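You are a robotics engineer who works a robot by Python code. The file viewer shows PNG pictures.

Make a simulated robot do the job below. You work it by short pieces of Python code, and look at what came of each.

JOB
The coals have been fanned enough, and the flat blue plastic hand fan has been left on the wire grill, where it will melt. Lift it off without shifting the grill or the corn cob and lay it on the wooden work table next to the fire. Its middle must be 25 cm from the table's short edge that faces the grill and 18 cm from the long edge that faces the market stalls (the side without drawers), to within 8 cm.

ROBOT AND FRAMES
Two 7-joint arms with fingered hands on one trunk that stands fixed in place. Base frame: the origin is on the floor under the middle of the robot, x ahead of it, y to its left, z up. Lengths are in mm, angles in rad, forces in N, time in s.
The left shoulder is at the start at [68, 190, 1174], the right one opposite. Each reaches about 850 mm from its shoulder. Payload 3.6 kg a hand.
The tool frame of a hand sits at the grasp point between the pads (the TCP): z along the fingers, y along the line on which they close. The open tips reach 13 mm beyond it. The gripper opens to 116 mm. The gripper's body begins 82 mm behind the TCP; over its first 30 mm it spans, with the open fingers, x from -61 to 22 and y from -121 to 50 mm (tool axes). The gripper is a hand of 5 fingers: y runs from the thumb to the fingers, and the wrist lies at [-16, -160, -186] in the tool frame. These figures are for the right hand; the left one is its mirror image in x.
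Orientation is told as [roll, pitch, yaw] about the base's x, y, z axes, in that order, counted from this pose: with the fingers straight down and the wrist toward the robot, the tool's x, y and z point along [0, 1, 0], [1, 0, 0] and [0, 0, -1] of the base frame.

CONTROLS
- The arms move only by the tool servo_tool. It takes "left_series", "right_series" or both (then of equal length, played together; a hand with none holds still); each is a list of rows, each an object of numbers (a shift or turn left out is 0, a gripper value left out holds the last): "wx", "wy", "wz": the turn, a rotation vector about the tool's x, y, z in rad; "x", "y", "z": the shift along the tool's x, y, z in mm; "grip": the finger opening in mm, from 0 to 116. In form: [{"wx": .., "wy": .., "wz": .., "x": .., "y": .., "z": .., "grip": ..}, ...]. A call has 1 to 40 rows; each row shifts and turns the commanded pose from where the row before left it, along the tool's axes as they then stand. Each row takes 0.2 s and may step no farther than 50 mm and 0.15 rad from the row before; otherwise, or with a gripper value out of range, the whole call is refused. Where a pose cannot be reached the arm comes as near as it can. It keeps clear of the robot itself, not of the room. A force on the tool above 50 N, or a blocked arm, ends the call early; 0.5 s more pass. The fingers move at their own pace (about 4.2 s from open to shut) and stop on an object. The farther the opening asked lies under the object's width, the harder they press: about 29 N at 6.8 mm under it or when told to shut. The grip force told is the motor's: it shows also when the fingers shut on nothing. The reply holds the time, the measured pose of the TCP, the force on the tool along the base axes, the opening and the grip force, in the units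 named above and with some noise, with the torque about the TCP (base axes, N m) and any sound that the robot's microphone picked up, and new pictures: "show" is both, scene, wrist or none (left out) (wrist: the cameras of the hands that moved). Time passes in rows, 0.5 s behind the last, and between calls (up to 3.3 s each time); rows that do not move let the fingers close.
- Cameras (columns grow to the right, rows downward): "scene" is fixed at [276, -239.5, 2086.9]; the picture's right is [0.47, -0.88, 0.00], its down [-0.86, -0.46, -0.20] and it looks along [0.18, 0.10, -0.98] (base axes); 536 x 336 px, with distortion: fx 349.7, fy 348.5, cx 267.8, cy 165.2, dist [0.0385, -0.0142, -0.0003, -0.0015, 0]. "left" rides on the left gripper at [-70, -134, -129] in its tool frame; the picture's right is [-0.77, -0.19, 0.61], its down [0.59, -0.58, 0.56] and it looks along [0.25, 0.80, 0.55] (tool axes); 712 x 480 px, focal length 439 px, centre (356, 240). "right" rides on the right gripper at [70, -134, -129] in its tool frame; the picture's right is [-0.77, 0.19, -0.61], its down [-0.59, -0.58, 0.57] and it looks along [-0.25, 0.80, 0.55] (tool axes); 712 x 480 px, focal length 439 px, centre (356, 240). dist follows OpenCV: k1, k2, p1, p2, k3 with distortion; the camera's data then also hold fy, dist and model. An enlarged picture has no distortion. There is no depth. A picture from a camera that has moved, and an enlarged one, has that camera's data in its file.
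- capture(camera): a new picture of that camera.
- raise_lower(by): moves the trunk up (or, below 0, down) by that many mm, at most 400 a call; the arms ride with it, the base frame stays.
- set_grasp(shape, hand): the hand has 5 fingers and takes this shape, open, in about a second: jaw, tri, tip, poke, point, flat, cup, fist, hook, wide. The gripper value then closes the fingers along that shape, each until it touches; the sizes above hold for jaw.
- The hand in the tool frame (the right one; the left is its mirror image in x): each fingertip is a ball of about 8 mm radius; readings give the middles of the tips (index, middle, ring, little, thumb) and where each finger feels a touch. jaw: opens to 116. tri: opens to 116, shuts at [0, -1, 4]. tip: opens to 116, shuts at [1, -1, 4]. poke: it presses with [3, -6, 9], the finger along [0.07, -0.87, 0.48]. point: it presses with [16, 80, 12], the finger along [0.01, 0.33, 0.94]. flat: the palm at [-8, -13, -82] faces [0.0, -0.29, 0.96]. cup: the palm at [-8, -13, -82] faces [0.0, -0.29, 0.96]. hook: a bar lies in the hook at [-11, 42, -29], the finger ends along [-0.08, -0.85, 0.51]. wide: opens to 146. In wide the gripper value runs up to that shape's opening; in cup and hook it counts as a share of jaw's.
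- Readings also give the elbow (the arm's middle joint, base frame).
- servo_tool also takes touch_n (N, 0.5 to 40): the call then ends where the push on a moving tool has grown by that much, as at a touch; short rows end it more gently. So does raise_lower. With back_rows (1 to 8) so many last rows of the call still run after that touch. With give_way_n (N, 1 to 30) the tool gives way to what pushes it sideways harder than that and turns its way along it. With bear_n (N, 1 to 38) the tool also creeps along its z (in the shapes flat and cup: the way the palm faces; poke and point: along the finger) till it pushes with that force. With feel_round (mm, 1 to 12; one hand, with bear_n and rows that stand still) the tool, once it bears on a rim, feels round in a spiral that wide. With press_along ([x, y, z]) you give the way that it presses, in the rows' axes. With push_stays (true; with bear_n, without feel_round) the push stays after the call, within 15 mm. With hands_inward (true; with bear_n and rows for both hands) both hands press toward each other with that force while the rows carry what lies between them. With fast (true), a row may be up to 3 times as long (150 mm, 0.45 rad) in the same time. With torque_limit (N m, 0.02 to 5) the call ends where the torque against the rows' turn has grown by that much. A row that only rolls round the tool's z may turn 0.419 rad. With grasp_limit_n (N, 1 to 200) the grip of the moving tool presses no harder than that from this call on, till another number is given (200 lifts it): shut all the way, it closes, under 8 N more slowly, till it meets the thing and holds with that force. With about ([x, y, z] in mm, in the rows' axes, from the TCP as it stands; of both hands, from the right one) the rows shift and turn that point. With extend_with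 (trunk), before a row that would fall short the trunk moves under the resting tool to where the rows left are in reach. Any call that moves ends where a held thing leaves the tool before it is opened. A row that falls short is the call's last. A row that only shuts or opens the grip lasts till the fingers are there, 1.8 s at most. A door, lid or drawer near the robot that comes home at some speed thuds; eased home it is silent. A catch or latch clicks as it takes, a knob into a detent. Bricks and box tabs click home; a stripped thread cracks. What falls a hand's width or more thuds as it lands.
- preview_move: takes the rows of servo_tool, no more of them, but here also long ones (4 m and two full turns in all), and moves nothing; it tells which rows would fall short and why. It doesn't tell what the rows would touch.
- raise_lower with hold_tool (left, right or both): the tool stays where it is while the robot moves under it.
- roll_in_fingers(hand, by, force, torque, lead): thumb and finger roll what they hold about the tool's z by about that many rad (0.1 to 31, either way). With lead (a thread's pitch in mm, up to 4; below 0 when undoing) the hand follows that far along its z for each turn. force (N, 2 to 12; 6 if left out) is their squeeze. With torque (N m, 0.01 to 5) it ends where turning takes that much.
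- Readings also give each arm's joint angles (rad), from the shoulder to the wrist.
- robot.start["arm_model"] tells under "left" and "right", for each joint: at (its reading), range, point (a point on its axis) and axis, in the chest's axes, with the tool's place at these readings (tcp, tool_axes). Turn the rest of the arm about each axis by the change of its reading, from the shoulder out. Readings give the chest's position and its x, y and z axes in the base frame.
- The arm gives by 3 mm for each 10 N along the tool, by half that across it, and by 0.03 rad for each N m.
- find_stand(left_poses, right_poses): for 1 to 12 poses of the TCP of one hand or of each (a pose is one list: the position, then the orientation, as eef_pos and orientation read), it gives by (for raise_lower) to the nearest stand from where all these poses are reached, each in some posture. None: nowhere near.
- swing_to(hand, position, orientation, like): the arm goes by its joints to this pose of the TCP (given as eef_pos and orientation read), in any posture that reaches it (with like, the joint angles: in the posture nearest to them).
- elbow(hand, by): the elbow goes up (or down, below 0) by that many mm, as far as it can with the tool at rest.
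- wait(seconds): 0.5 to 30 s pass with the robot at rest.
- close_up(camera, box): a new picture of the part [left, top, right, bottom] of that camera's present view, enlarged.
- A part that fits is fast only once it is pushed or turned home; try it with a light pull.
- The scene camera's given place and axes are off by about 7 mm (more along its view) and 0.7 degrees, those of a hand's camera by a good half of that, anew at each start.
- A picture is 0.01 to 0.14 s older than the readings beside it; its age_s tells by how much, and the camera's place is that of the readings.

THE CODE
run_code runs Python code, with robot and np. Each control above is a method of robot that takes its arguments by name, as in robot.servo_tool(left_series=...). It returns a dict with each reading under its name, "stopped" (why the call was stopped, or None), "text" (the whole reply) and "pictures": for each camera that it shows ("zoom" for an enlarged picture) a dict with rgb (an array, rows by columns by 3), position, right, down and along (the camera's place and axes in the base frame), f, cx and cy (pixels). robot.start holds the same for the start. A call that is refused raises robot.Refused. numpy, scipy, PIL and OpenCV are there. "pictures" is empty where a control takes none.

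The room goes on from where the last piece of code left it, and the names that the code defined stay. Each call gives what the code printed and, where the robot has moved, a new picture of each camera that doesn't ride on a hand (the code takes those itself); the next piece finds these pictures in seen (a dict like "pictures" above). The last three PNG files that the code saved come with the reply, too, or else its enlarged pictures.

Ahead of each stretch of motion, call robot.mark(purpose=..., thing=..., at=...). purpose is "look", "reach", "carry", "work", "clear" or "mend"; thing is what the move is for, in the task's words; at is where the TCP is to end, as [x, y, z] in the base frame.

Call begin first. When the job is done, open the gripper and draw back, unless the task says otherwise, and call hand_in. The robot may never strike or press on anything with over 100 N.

Request:
begin()

```text
The code runs in /workdir/runs/start0.
clock: 0.0
left_eef_pos: [533.9, 41.4, 1046.7]
left_orientation: [0.0, 0.0, 0.002]
left_contact_force: [0.3, 0.3, -0.1]
left_wrist_torque: [0.0, 0.01, -0.01]
left_width: 115.8
left_finger_force: 0.1
left_shape: jaw
left_fingertips: [[-9.6, 66.1, 4.6], [11.0, 66.1, 4.8], [28.6, 66.3, -0.6], [43.8, 65.8, -20.2], [0.4, -66.7, 4.0]]
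left_joint angles: [0.885, -0.309, 0.014, 2.147, -0.48, -2.005, -0.037]
left_elbow: [264.0, 61.4, 963.8]
right_eef_pos: [353.4, -384.2, 1095.3]
right_orientation: [0.001, 0.001, 0.001]
right_contact_force: [-0.4, -0.4, 0.2]
right_wrist_torque: [0.0, 0.02, 0.0]
right_width: 115.8
right_finger_force: 0.1
right_shape: jaw
right_fingertips: [[8.9, 66.1, 4.9], [-10.0, 65.6, 5.5], [-28.7, 66.2, -0.2], [-45.0, 66.3, -19.7], [-0.3, -67.6, 3.5]]
right_joint angles: [-0.545, 1.264, 1.21, 2.375, 1.494, -1.346, 0.438]
right_elbow: [-34.7, -493.4, 1127.7]
trunk travel left (down, up): [-363.0, 400.0]
chest position: [31.7, -0.4, 1171.4]
chest axes: [[0.9944, 0.0004, -0.1056], [-0.0004, 1.0, 0.0004], [0.1056, -0.0003, 0.9944]]
at 0 s; pictures: scene
```

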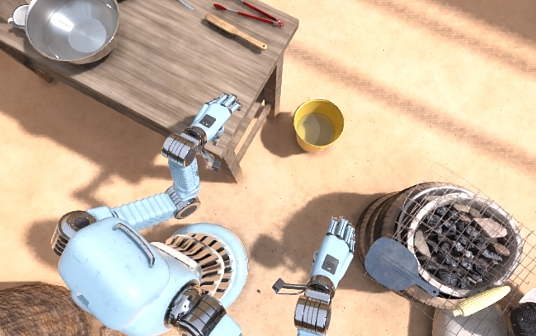

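```python
from PIL import Image
import json
print(robot.start.keys())
print(robot.start['arm_model'])
p=robot.start['pictures']['scene']
print({k:v for k,v in p.items() if k!='rgb'})
def save(p,n,s=1):
    im=Image.fromarray(np.asarray(p['rgb']).astype('uint8'))
    if s!=1: im=im.resize((int(im.width*s),int(im.height*s)),Image.LANCZOS)
    im.save(n)
save(p,'s0.png',2.5)
z=robot.close_up(camera='scene',box=[345,160,536,336]); 
zf=z['pictures']['zoom']; print({k:v for k,v in zf.items() if k!='rgb'}, zf['rgb'].shape)
save(zf,'z0.png')
r=robot.capture(camera='right'); r0=r['pictures']['right'];save(r0,'r0.png');print({k:v for k,v in r0.items() if k!='rgb'})
```

```text
dict_keys(['stopped', 'text', 'clock', 'left_eef_pos', 'left_orientation', 'left_contact_force', 'left_wrist_torque', 'left_width', 'left_finger_force', 'left_shape', 'left_fingertips', 'left_joint angles', 'left_elbow', 'right_eef_pos', 'right_orientation', 'right_contact_force', 'right_wrist_torque', 'right_width', 'right_finger_force', 'right_shape', 'right_fingertips', 'right_joint angles', 'right_elbow', 'trunk travel left (down, up)', 'chest position', 'chest axes', 'pictures', 'arm_model'])
{'left': {'at': [0.88506, -0.3091, 0.01396, 2.14623, -0.47979, -2.00591, -0.03578], 'range': [[-1.15192, 2.96706], [-0.40143, 2.56563], [-2.56563, 2.56563], [0.03491, 2.51327], [-2.86234, 2.86234], [-2.00713, 2.00713], [-3.00197, 3.00197]], 'point': [[19.7, 125.0, 0.1], [35.3, 190.9, 7.1], [94.7, 154.1, -55.2], [252.0, 61.8, -178.9], [295.3, 51.8, -93.0], [332.6, 58.2, 99.2], [377.1, 58.2, 66.9]], 'axis': [[0.0, -0.9555, -0.2952], [0.633, -0.2285, 0.7396], [-0.6349, 0.3933, 0.6649], [-0.434, -0.8936, 0.1142], [-0.1907, -0.0328, -0.9811], [0.0215, -0.9993, 0.0292], [-0.8096, -0.0003, 0.5869]], 'slides': [False, False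, False, False, False, False, False], 'tcp': [511.5, 42.1, -69.2], 'tool_axes': [[-0.0005, 1.0, -0.0002], [0.9944, 0.0005, 0.1056], [0.1056, -0.0001, -0.9944]]}, 'right': {'at': [-0.54524, 1.26362, 1.20969, 2.37627, 1.49365, -1.346, 0.43755], 'range': [[-1.15192, 2.96706], [-0.40143, 2.56563], [-2.56563, 2.56563], [0.03491, 2.51327], [-2.86234, 2.86234], [-2.00713, 2.00713], [-3.00197, 3.00197]], 'point': [[19.7, -124.1, 0.1], [9.3, -191.3, 3.0], [-18.4, -278.2, -17.9], [-62.6, -491.9, -48.9], [10.5, -480.3, 13.3], [147.3, -399.3, 127.6], [191.9, -399.3, 95.4]], 'axis': [[-0.0001, -0.9552, 0.2959], [-0.8552, 0.1535, 0.4951], [-0.2959, -0.9288, -0.2231], [-0.6496, 0.0244, 0.7599], [0.6986, 0.4136, 0.5839], [0.2491, -0.9055, 0.3434], [0.8096, 0.0001, -0.5869]], 'slides': [False, False, False, False, False, False, False], 'tcp': [326.2, -383.1, -40.8], 'tool_axes': [[-0.0004, 1.0, -0.0004], [0.9944, 0.0005, 0.1056], [0.1056, -0.0004, -0.9944]]}}
{'position': array([ 276. , -239.5, 2086.9]), 'right': array([ 0.474 , -0.8805,  0.    ]), 'down': array([-0.8624, -0.4642, -0.2018]), 'along': array([ 0.1777,  0.0956, -0.9794]), 'f': 349.7, 'cx': 267.8, 'cy': 165.2, 'fy': 348.5, 'dist': array([ 0.0385, -0.0142, -0.0003, -0.0015,  0.    ]), 'model': 'radial', 'age_s': 0.1}
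{'position': array([ 276. , -239.5, 2086.9]), 'right': array([ 0.474 , -0.8805,  0.    ]), 'down': array([-0.8624, -0.4642, -0.2018]), 'along': array([ 0.1777,  0.0956, -0.9794]), 'f': 662.5, 'cx': 12.0, 'cy': 9.7, 'age_s': 0.1} (332, 536, 3)
{'position': array([ 218.9, -313.1, 1223.2]), 'right': array([ 0.1874, -0.7692,  0.6109]), 'down': array([-0.5755, -0.59  , -0.5664]), 'along': array([ 0.796 , -0.2455, -0.5532]), 'f': 439.0, 'cx': 356.0, 'cy': 240.0, 'age_s': 0.109}
at 0 s; pictures: s0.png, z0.png, r0.png
```

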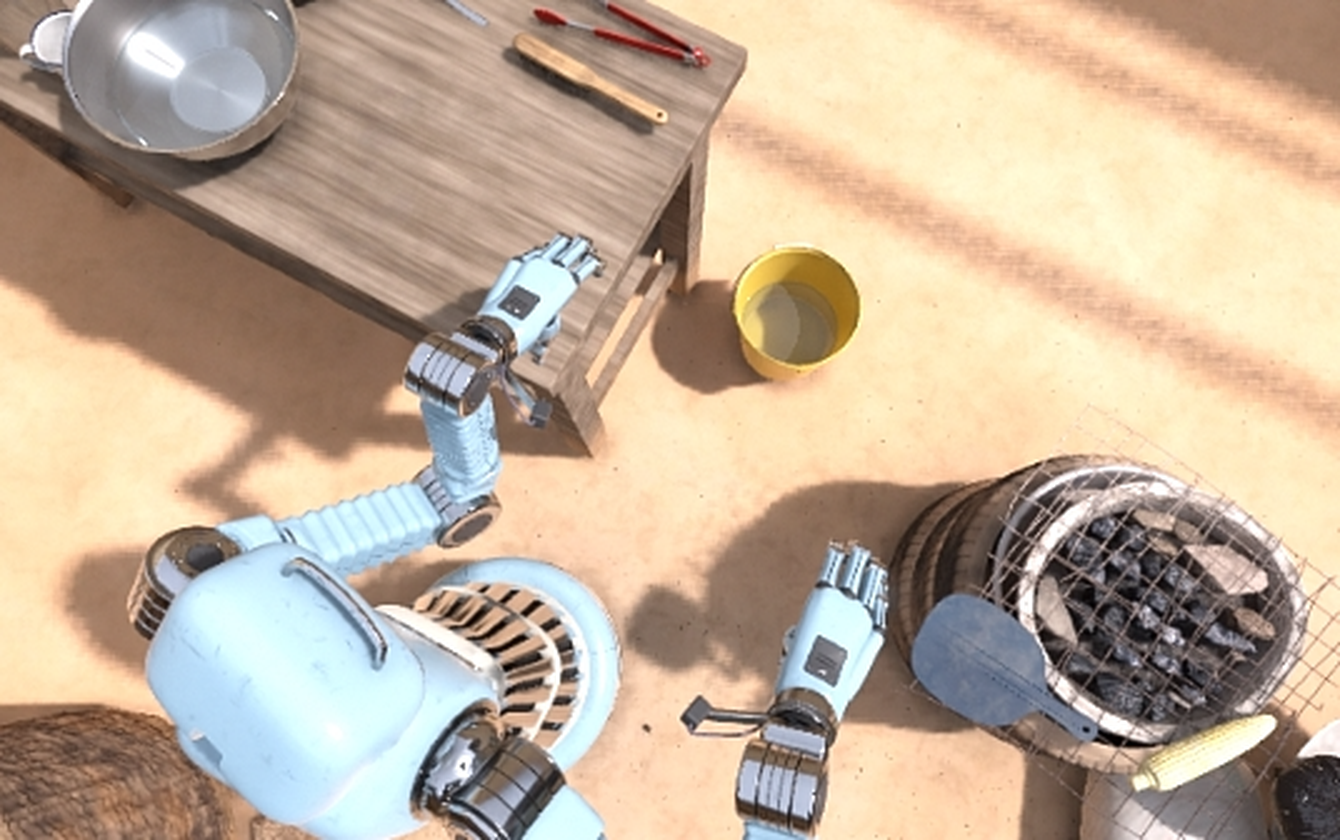

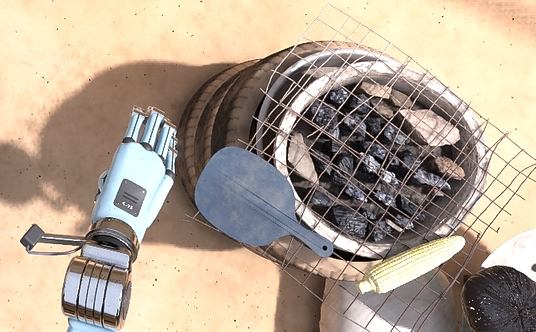

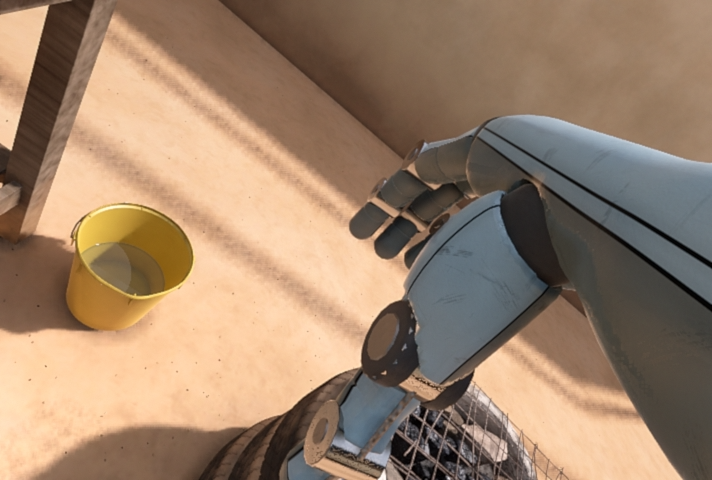

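```python
r=robot.capture(camera='left'); l0=r['pictures']['left'];save(l0,'l0.png',1.5);print({k:v for k,v in l0.items() if k!='rgb'})
z=robot.close_up(camera='scene',box=[355,228,455,308]); 
zf1=z['pictures']['zoom']; print({k:v for k,v in zf1.items() if k!='rgb'}, zf1['rgb'].shape)
save(zf1,'z1.png',2.5)
z=robot.close_up(camera='scene',box=[150,0,330,190]); 
zt=z['pictures']['zoom']; print({k:v for k,v in zt.items() if k!='rgb'}, zt['rgb'].shape)
save(zt,'z2.png',2.5)
```

```text
{'position': array([ 400. ,  -28.7, 1177.2]), 'right': array([-0.1857, -0.7684, -0.6125]), 'down': array([-0.5785,  0.5894, -0.564 ]), 'along': array([ 0.7943,  0.2495, -0.554 ]), 'f': 439.0, 'cx': 356.0, 'cy': 240.0, 'age_s': 0.109}
{'position': array([ 276. , -239.5, 2086.9]), 'right': array([ 0.474 , -0.8805,  0.    ]), 'down': array([-0.8624, -0.4642, -0.2018]), 'along': array([ 0.1777,  0.0956, -0.9794]), 'f': 1453.4, 'cx': -298.3, 'cy': -259.7, 'age_s': 0.1} (332, 536, 3)
{'position': array([ 276. , -239.5, 2086.9]), 'right': array([ 0.474 , -0.8805,  0.    ]), 'down': array([-0.8624, -0.4642, -0.2018]), 'along': array([ 0.1777,  0.0956, -0.9794]), 'f': 613.2, 'cx': 316.1, 'cy': 288.2, 'age_s': 0.1} (332, 536, 3)
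at 0 s; pictures: l0.png, z1.png, z2.png
```

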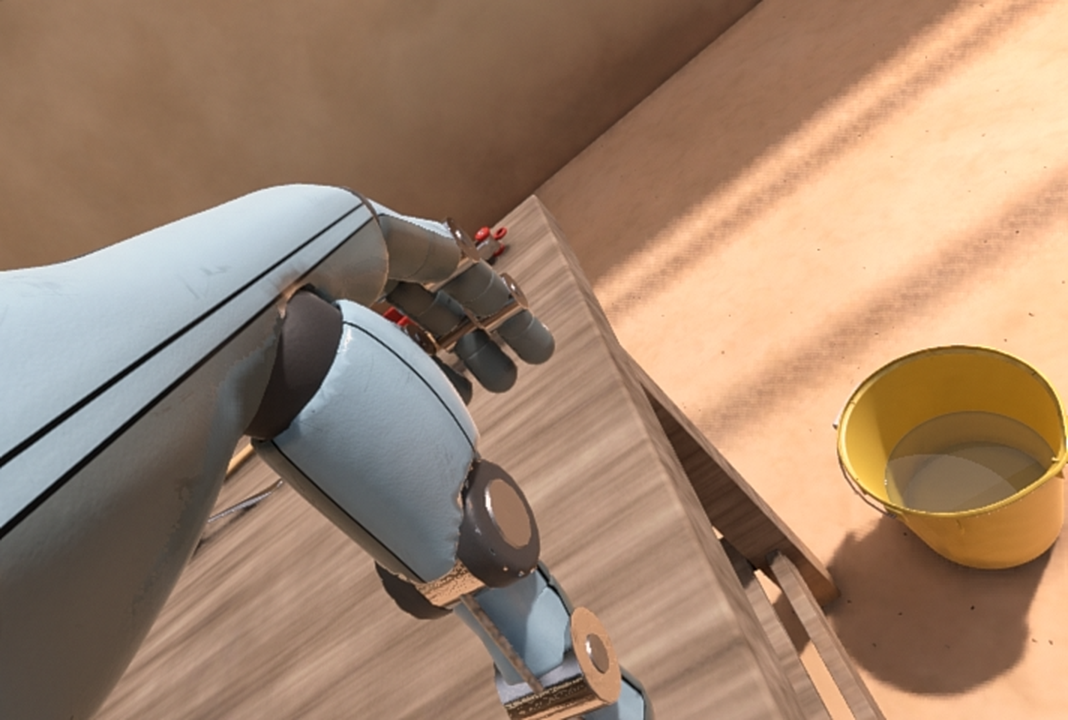

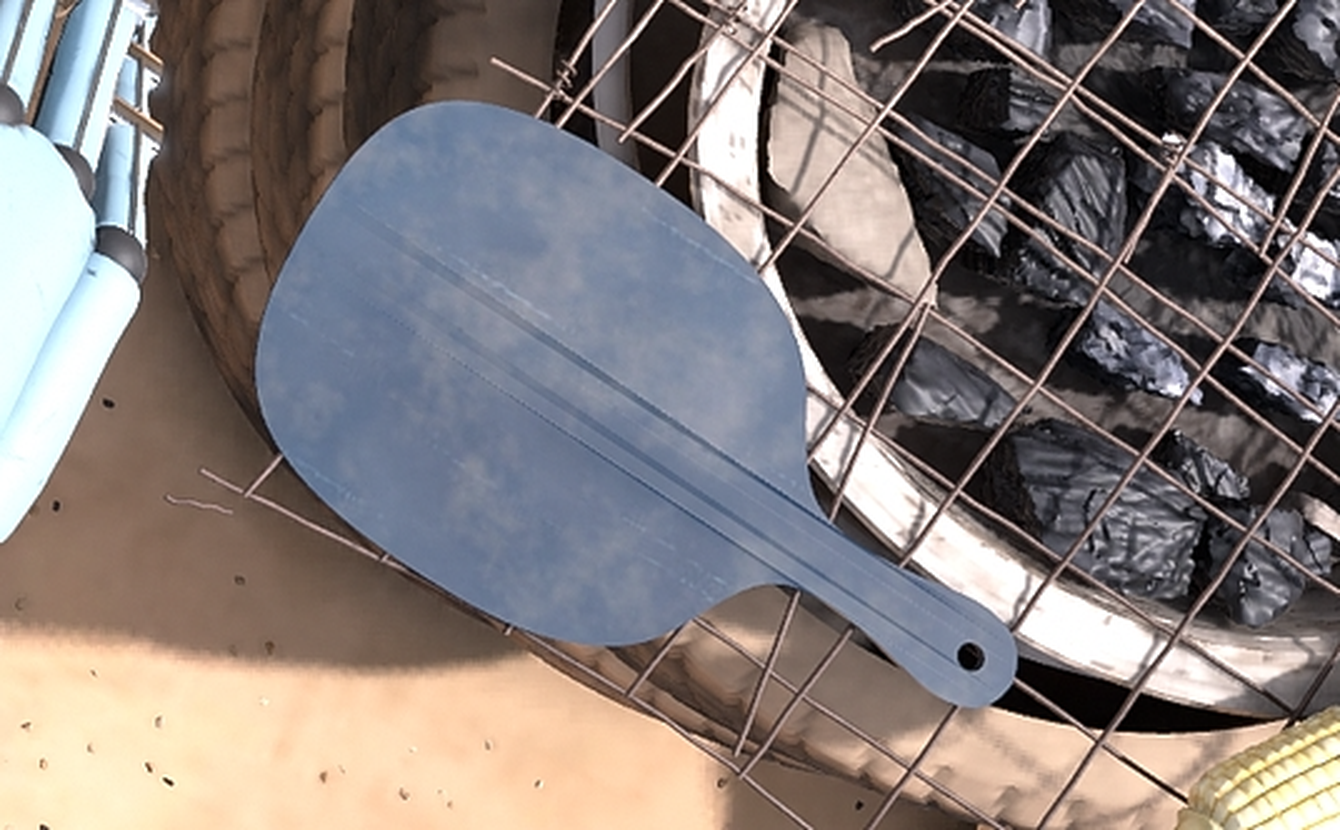

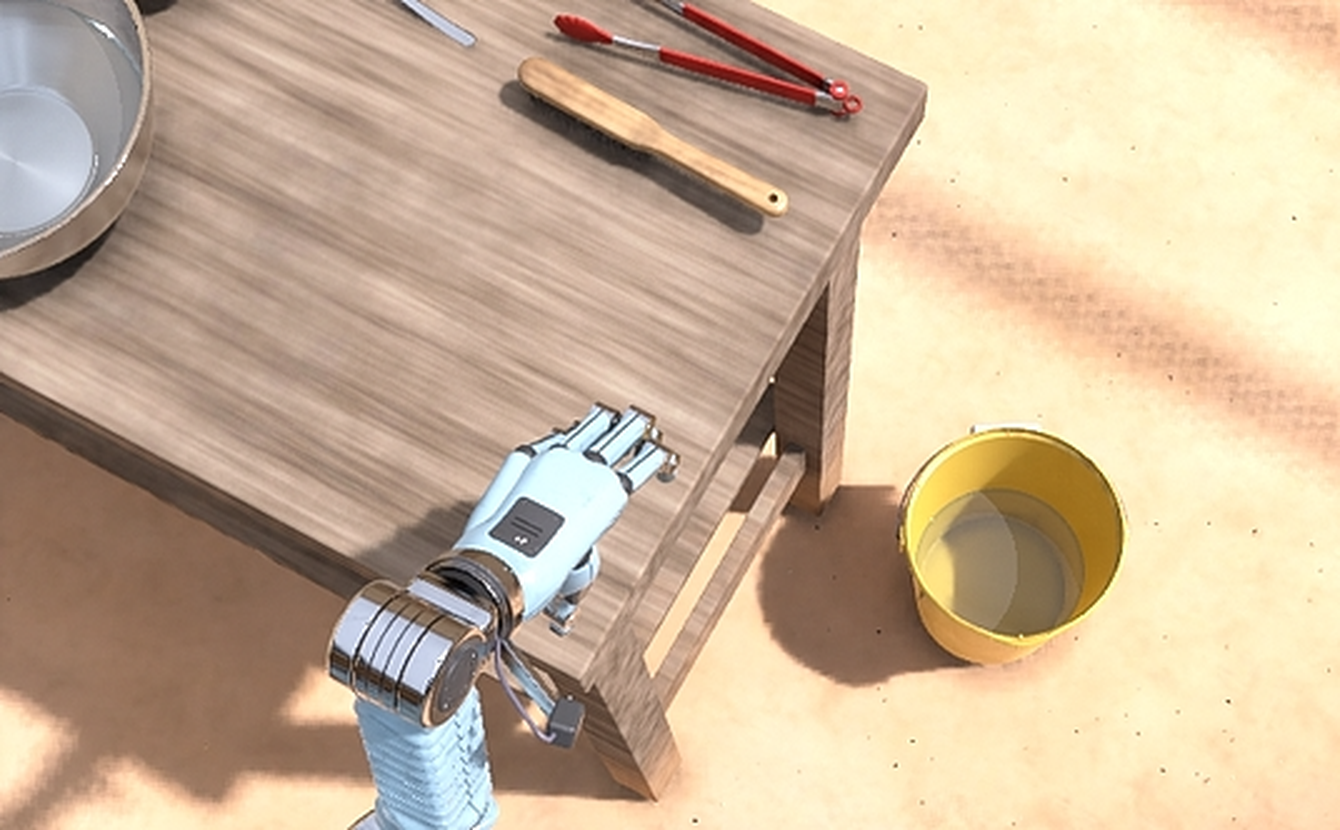

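```python
import cv2
def ray(p,u,v):
    fy=p.get('fy',p['f'])
    if 'dist' in p and p['dist'] is not None:
        K=np.array([[p['f'],0,p['cx']],[0,fy,p['cy']],[0,0,1.]])
        x,y=cv2.undistortPoints(np.array([[[u,v]]],float),K,np.array(p['dist'],float))[0,0]
    else:
        x=(u-p['cx'])/p['f'];y=(v-p['cy'])/fy
    d=np.array(p['along'])+x*np.array(p['right'])+y*np.array(p['down'])
    return np.array(p['position'],float),d/np.linalg.norm(d)
def onz(p,u,v,z):
    o,d=ray(p,u,v);return o+d*(z-o[2])/d[2]
def tri(*rs):
    A=np.zeros((3,3));b=np.zeros(3)
    for o,d in rs:
        M=np.eye(3)-np.outer(d,d);A+=M;b+=M@o
    X=np.linalg.solve(A,b)
    return X,[float(np.linalg.norm(np.cross(X-o,d))) for o,d in rs]
def proj(p,X):
    d=np.array(X,float)-p['position'];z=d@p['along']
    x=d@p['right']/z;y=d@p['down']/z
    if 'dist' in p and p['dist'] is not None:
        k1,k2,p1,p2,k3=p['dist'];r2=x*x+y*y;s=1+k1*r2+k2*r2*r2
        x,y=x*s+2*p1*x*y+p2*(r2+2*x*x),y*s+p1*(r2+2*y*y)+2*p2*x*y
    return np.array([p['cx']+p['f']*x,p['cy']+p.get('fy',p['f'])*y])
np.set_printoptions(precision=3,suppress=True)
s0=robot.start['pictures']['scene']
X,e=tri(ray(zt,926/2.5,84/2.5),ray(l0,535/1.5,194/1.5));print('far corner',X,e)
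for zz in (X[2],):
  for n,(u,v) in dict(near=(581,682),nearedge=(0,372),nearedge2=(350,580),far=(926,84),faredge=(750,0),brush1=(520,70),brush2=(785,205)).items():
    print(n,onz(zt,u/2.5,v/2.5,zz))
print('leg foot',tri(ray(zt,821/2.5,513/2.5),ray(l0,826/1.5,606/1.5)),onz(zt,821/2.5,513/2.5,0),onz(zt,657/2.5,800/2.5,0))
z=robot.close_up(camera='scene',box=[0,20,180,160]); za=z['pictures']['zoom'];save(za,'z3.png',2.5)
z=robot.close_up(camera='right',box=[380,350,600,480]); zr=z['pictures']['zoom'];save(zr,'z4.png',2)
z=robot.close_up(camera='scene',box=[400,150,536,270]); zg=z['pictures']['zoom'];save(zg,'z5.png',2.5)
```

```text
far corner [1045.591   40.271  893.781] [0.4617798136961115, 0.46177981369607163]
near [440.897  39.016 893.781]
nearedge [441.393 597.667 893.781]
nearedge2 [425.763 246.    893.781]
far [1045.656   40.745  893.781]
faredge [1045.614  214.908  893.781]
brush1 [890.178 358.276 893.781]
brush2 [886.047  93.893 893.781]
leg foot (array([927.171,  84.881,  63.141]), [25.172557768426586, 25.17255776842654]) [942.21   69.058   0.   ] [469.489  72.652   0.   ]
at 0 s; pictures: z3.png, z4.png, z5.png
```

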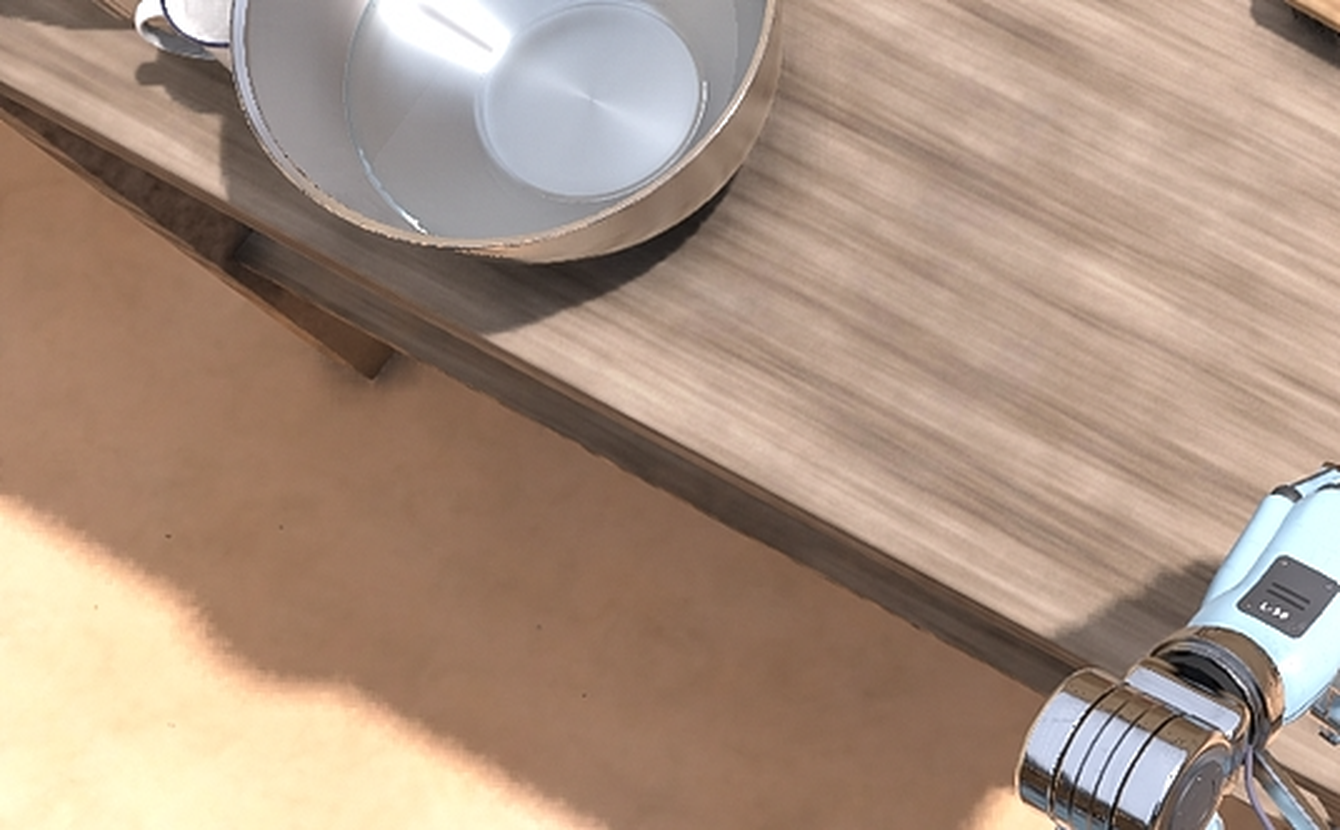

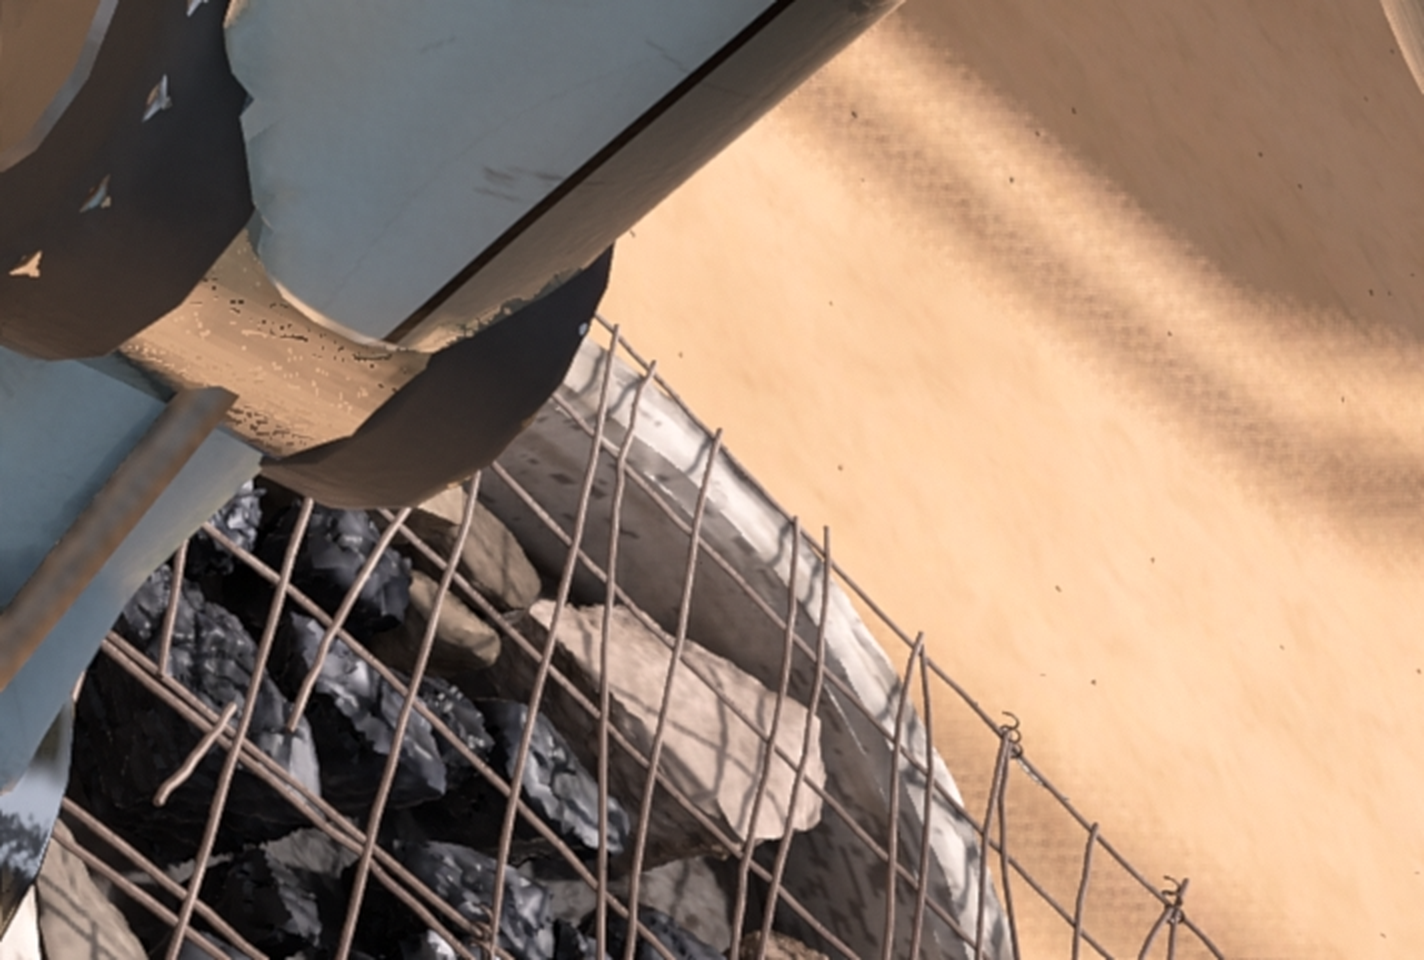

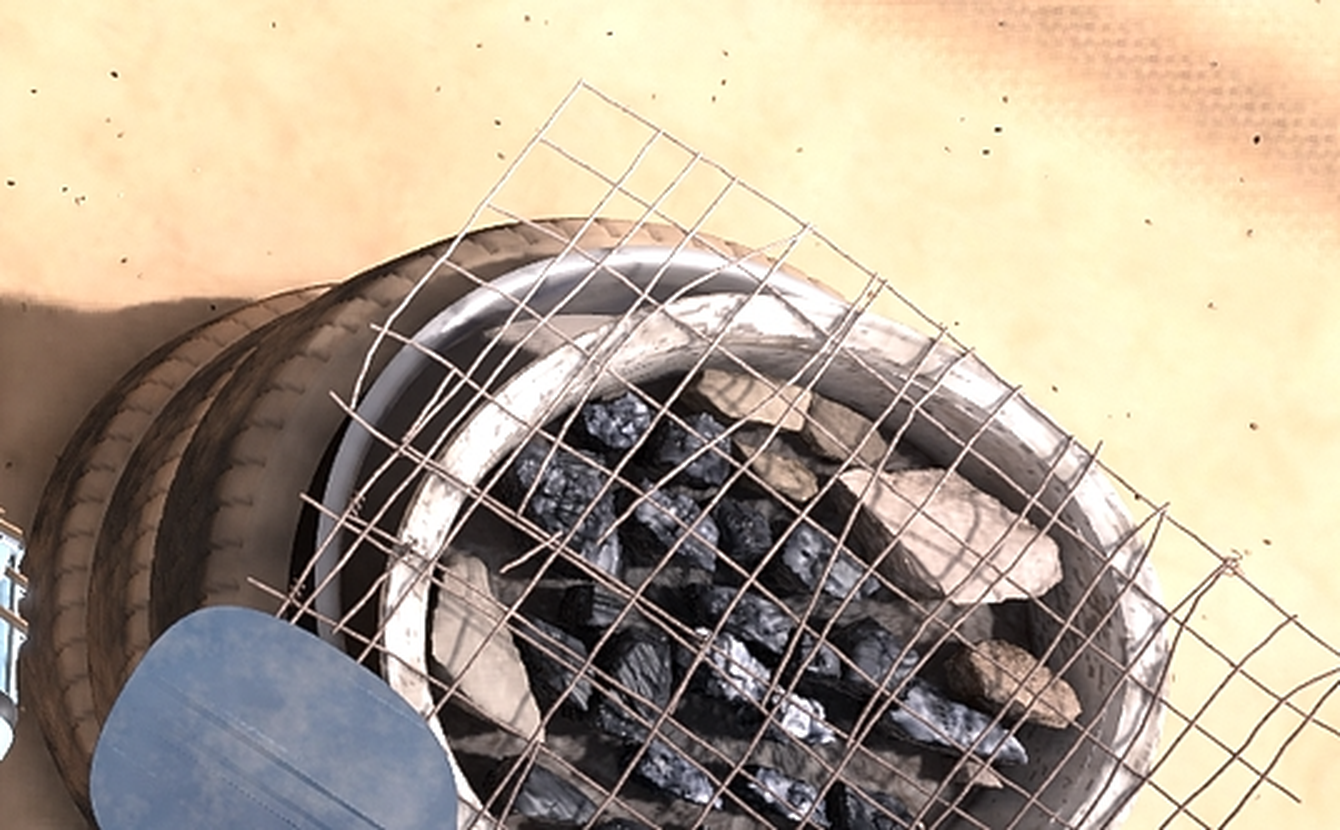

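```python
for a,b in [((1010,738),(1232,563)),((921,635),(1167,505)),((827,528),(1101,443)),((796,517),(1071,436)),((1096,824),(1296,616)),((160,803),(503,571)),((234,706),(560,535)),((720,430),(1020,388))]:
    print(tri(ray(zr,a[0]/2,a[1]/2),ray(zg,b[0]/2.5,b[1]/2.5)))
```

```text
(array([  796.186, -1133.592,   672.975]), [11.278632340522915, 11.278632340523046])
(array([  808.137, -1086.552,   676.846]), [11.599790168897453, 11.599790168897387])
(array([  822.346, -1039.348,   678.982]), [11.472309779760861, 11.472309779760735])
(array([  817.501, -1022.705,   679.403]), [11.128019260081366, 11.128019260081533])
(array([  785.848, -1175.959,   672.766]), [11.711415691951638, 11.711415691951768])
(array([ 591.672, -763.83 ,  680.649]), [11.50759889291744, 11.50759889291739])
(array([ 624.917, -782.183,  684.922]), [12.143350024595232, 12.143350024595593])
(array([ 828.838, -985.492,  681.112]), [11.518755166095891, 11.518755166095803])
at 0 s; pictures: none, as the robot has not moved
```

```python
pts=dict(tip_axis=(315,215),hole=(971,656),hend=(1008,688),c1=(440,102),c2=(257,385),c3=(600,645),c4=(790,320),e1=(540,120),e2=(280,455),gcorner=(247,495),gw1=(203,470),gw2=(492,61),gk=(558,92),rib0=(345,200),rib1=(830,520),rib2=(375,305),rib3=(795,585),neck=(815,550))
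for zz in (660,685,710):
  print(zz)
  for n,(u,v) in pts.items(): print('  ',n,onz(zf1,u/2.5,v/2.5,zz).round(0))
def ortho(p,z,x0,x1,y0,y1,s=2.0,grid=50):
    # x up, y left
    H=int((x1-x0)*s);W=int((y1-y0)*s)
    xs=x1-np.arange(H)/s;ys=y1-np.arange(W)/s
    P=np.stack([np.repeat(xs[:,None],W,1),np.repeat(ys[None],H,0),np.full((H,W),z)],-1)-p['position']
    zc=P@p['along'];x=P@p['right']/zc;y=P@p['down']/zc
    if 'dist' in p:
        k1,k2,p1,p2,k3=p['dist'];r2=x*x+y*y;ss=1+k1*r2+k2*r2*r2
        x,y=x*ss+2*p1*x*y+p2*(r2+2*x*x),y*ss+p1*(r2+2*y*y)+2*p2*x*y
    u=p['cx']+p['f']*x;v=p['cy']+p.get('fy',p['f'])*y
    u[zc<=0]=-1
    im=cv2.remap(np.asarray(p['rgb']).astype('uint8'),u.astype('f4'),v.astype('f4'),cv2.INTER_CUBIC)
    if grid:
      for gx in range(int(np.ceil(x0/grid)*grid),int(x1),grid):
        r=int((x1-gx)*s);cv2.line(im,(0,r),(W,r),(0,255,0),1);cv2.putText(im,str(gx),(2,r-2),0,0.45,(255,0,0),1)
      for gy in range(int(np.ceil(y0/grid)*grid),int(y1),grid):
        c=int((y1-gy)*s);cv2.line(im,(c,0),(c,H),(0,255,0),1);cv2.putText(im,str(gy),(c+2,12),0,0.45,(255,0,0),1)
    return im
Image.fromarray(ortho(zf1,685,180,560,-950,-450,2.5)).save('o1.png')
Image.fromarray(ortho(s0,685,-200,1100,-1300,500,0.7,100)).save('o2.png')
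```

```text
660
   tip_axis [ 430. -617.  660.]
   hole [ 401. -900.  660.]
   hend [ 397. -917.  660.]
   c1 [ 491. -642.  660.]
   c2 [ 363. -624.  660.]
   c3 [ 339. -777.  660.]
   c4 [ 480. -792.  660.]
   e1 [ 503. -678.  660.]
   e2 [ 344. -643.  660.]
   gcorner [ 325. -638.  660.]
   gw1 [ 325. -619.  660.]
   gw2 [ 515. -653.  660.]
   gk [ 516. -680.  660.]
   rib0 [ 441. -625.  660.]
   rib1 [ 420. -835.  660.]
   rib2 [ 411. -651.  660.]
   rib3 [ 393. -832.  660.]
   neck [ 408. -834.  660.]
685
   tip_axis [ 427. -610.  685.]
   hole [ 398. -889.  685.]
   hend [ 395. -905.  685.]
   c1 [ 488. -635.  685.]
   c2 [ 361. -617.  685.]
   c3 [ 337. -767.  685.]
   c4 [ 477. -783.  685.]
   e1 [ 499. -671.  685.]
   e2 [ 343. -636.  685.]
   gcorner [ 324. -631.  685.]
   gw1 [ 324. -613.  685.]
   gw2 [ 511. -646.  685.]
   gk [ 512. -672.  685.]
   rib0 [ 438. -618.  685.]
   rib1 [ 418. -824.  685.]
   rib2 [ 408. -644.  685.]
   rib3 [ 391. -822.  685.]
   neck [ 406. -824.  685.]
710
   tip_axis [ 425. -604.  710.]
   hole [ 396. -877.  710.]
   hend [ 392. -893.  710.]
   c1 [ 484. -627.  710.]
   c2 [ 360. -611.  710.]
   c3 [ 336. -758.  710.]
   c4 [ 473. -773.  710.]
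   e1 [ 495. -663.  710.]
   e2 [ 341. -629.  710.]
   gcorner [ 323. -624.  710.]
   gw1 [ 323. -606.  710.]
   gw2 [ 507. -638.  710.]
   gk [ 508. -665.  710.]
   rib0 [ 435. -611.  710.]
   rib1 [ 415. -814.  710.]
   rib2 [ 406. -637.  710.]
   rib3 [ 389. -812.  710.]
   neck [ 403. -813.  710.]
at 0 s; pictures: o1.png, o2.png
```

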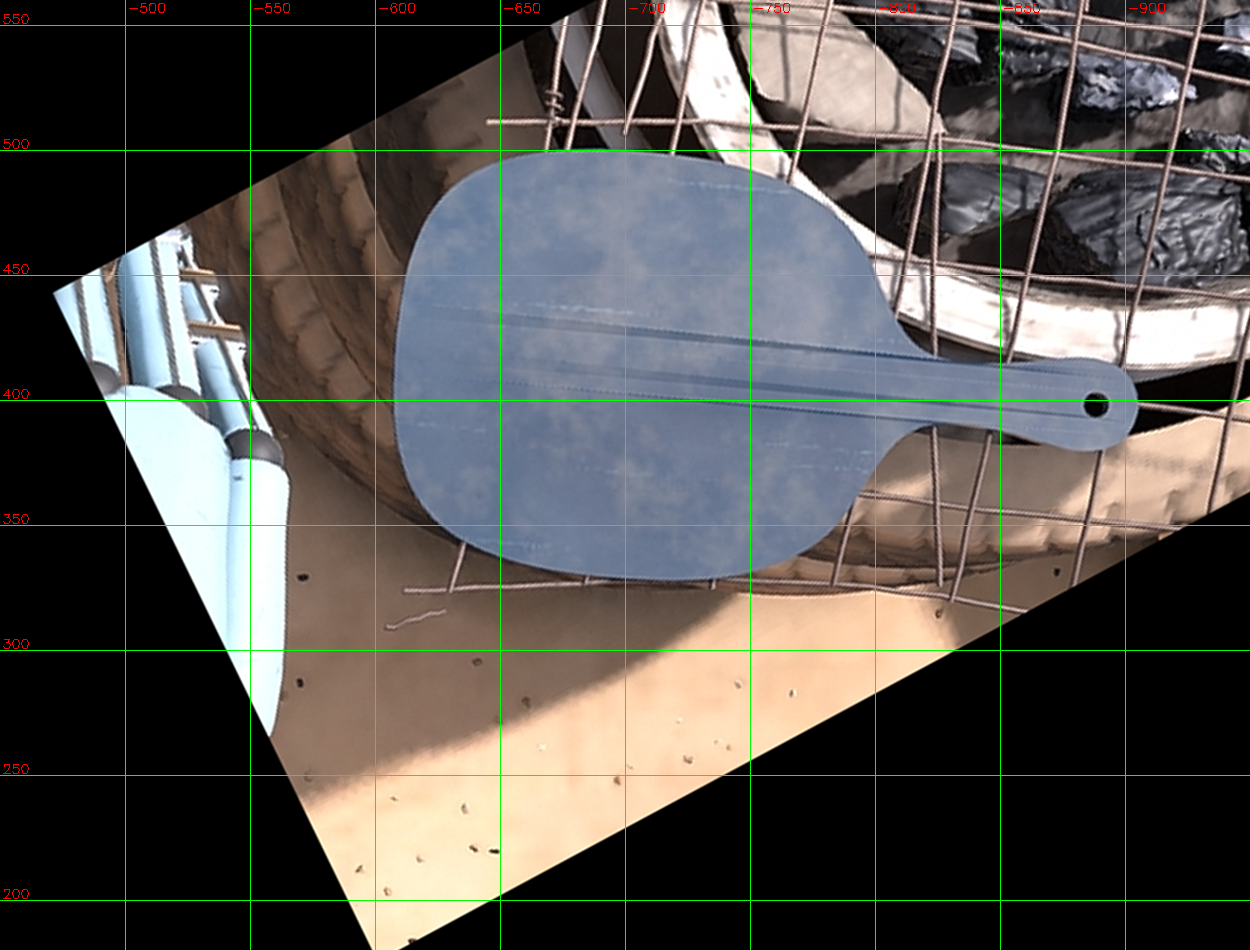

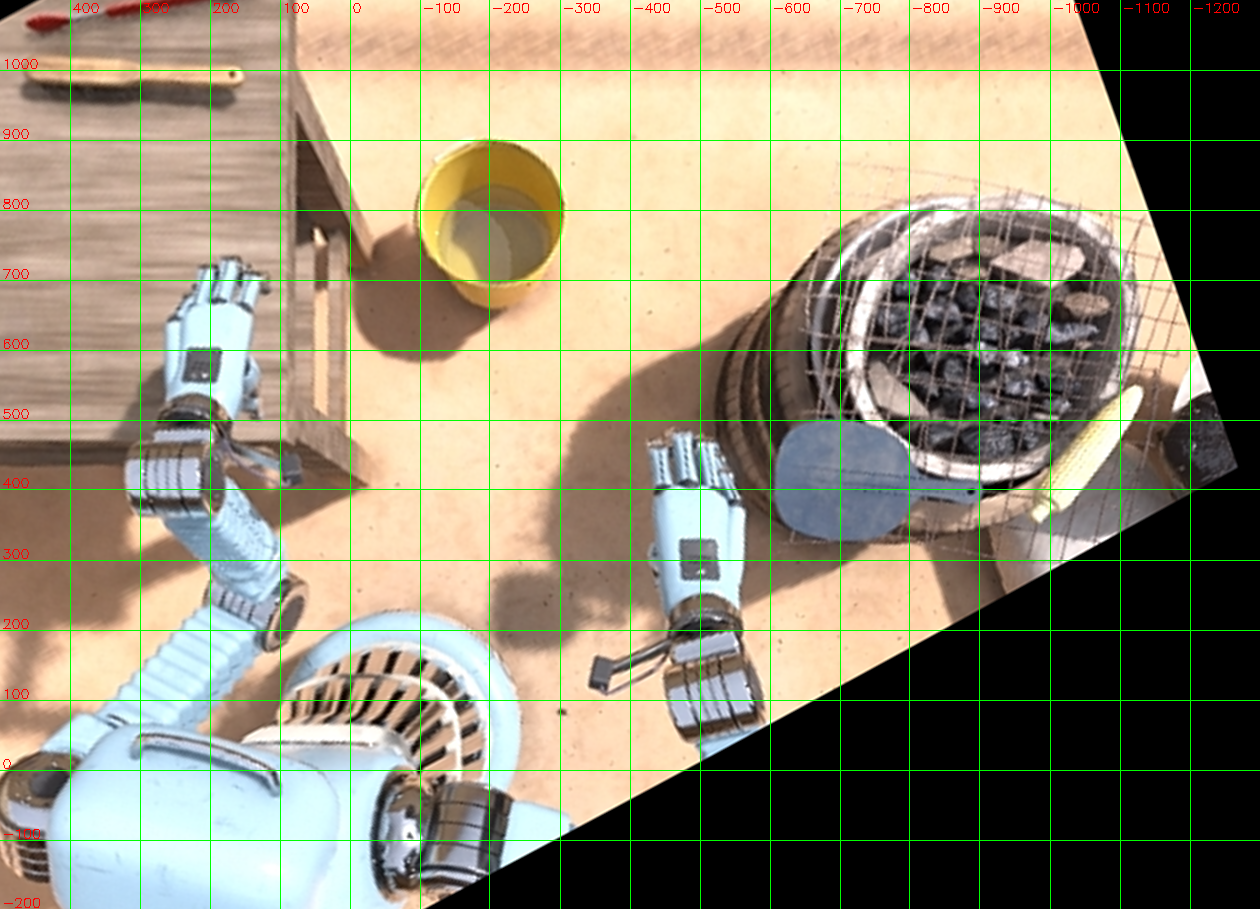

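```python
def zoomavg(cam,box,n=4):
    ps=[robot.close_up(camera=cam,box=box)['pictures']['zoom'] for _ in range(n)]
    p=dict(ps[0]);p['rgb']=np.mean([q['rgb'].astype(float) for q in ps],0).round().astype('uint8');return p
zh=zoomavg('scene',[395,262,465,306]);print(zh['f'],zh['rgb'].shape)
save(zh,'zh.png',2.5)
im=ortho(zh,685,350,460,-930,-770,8,0)
Image.fromarray(im).save('oh.png')
```

```text
2640.1 (332, 536, 3)
at 0 s; pictures: zh.png, oh.png
```

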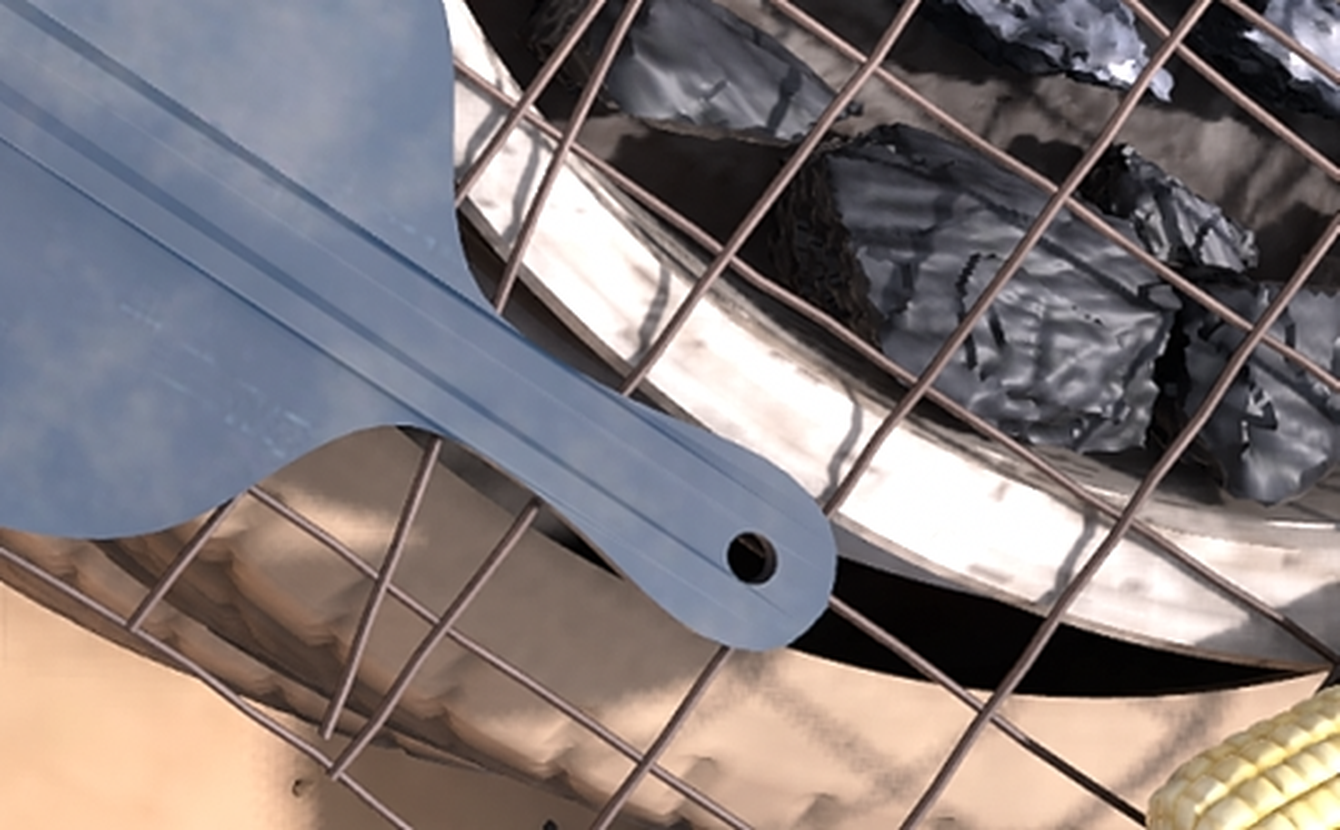

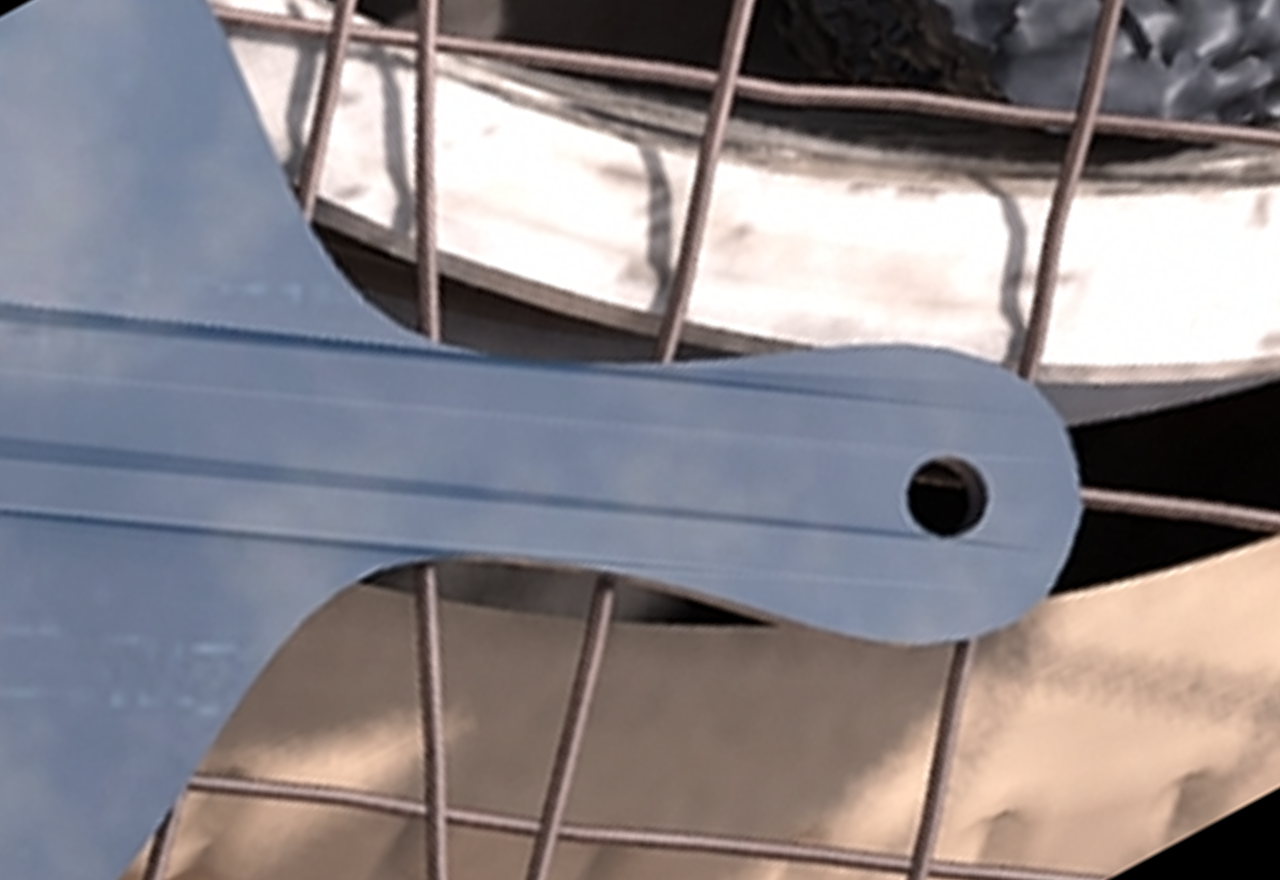

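```python
from scipy.spatial.transform import Rotation as Ro, Slerp
R0=np.array([[0,1,0],[1,0,0],[0,0,-1.]])
def RR(rpy): return Ro.from_euler('xyz',rpy).as_matrix()@R0
tests={'handle':[[403,-835,697,0,0,-0.1]],'handle yaw':[[403,-835,697,0,0,-0.4]],
'edge -90':[[435,-626,685,0,-1.55,-1.57]],'edge -70':[[435,-626,685,0,-1.55,-1.22]],
'place':[[500,245,915,0,-1.0,0.7]],'both':[[435,-626,685,0,-1.55,-1.35],[500,245,915,0,-1.0,0.7],[500,245,915,0,-0.7,0.7]]}
for k,v in tests.items():
    r=robot.find_stand(right_poses=v);print(k,{a:b for a,b in r.items() if a!='pictures'})
for n,(u,v) in dict(basinR=(301,40),basinB=(200,160),basinBR=(275,125)).items(): print(n,onz(s0,u/2.5,v/2.5,893),onz(s0,u/2.5,v/2.5,960))
```

```text
handle {'stopped': None, 'text': 'by: None', 'by': None}
handle yaw {'stopped': None, 'text': 'by: None', 'by': None}
edge -90 {'stopped': None, 'text': 'by: -300.0', 'by': -300.0}
edge -70 {'stopped': None, 'text': 'by: -300.0', 'by': -300.0}
place {'stopped': None, 'text': 'by: 0.0', 'by': 0.0}
both {'stopped': None, 'text': 'by: None', 'by': None}
basinR [736.728 638.412 893.   ] [710.873 589.145 960.   ]
basinB [501.14  660.102 893.   ] [488.505 609.618 960.   ]
basinBR [600.36  596.189 893.   ] [582.157 549.292 960.   ]
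at 0 s; pictures: scene
```

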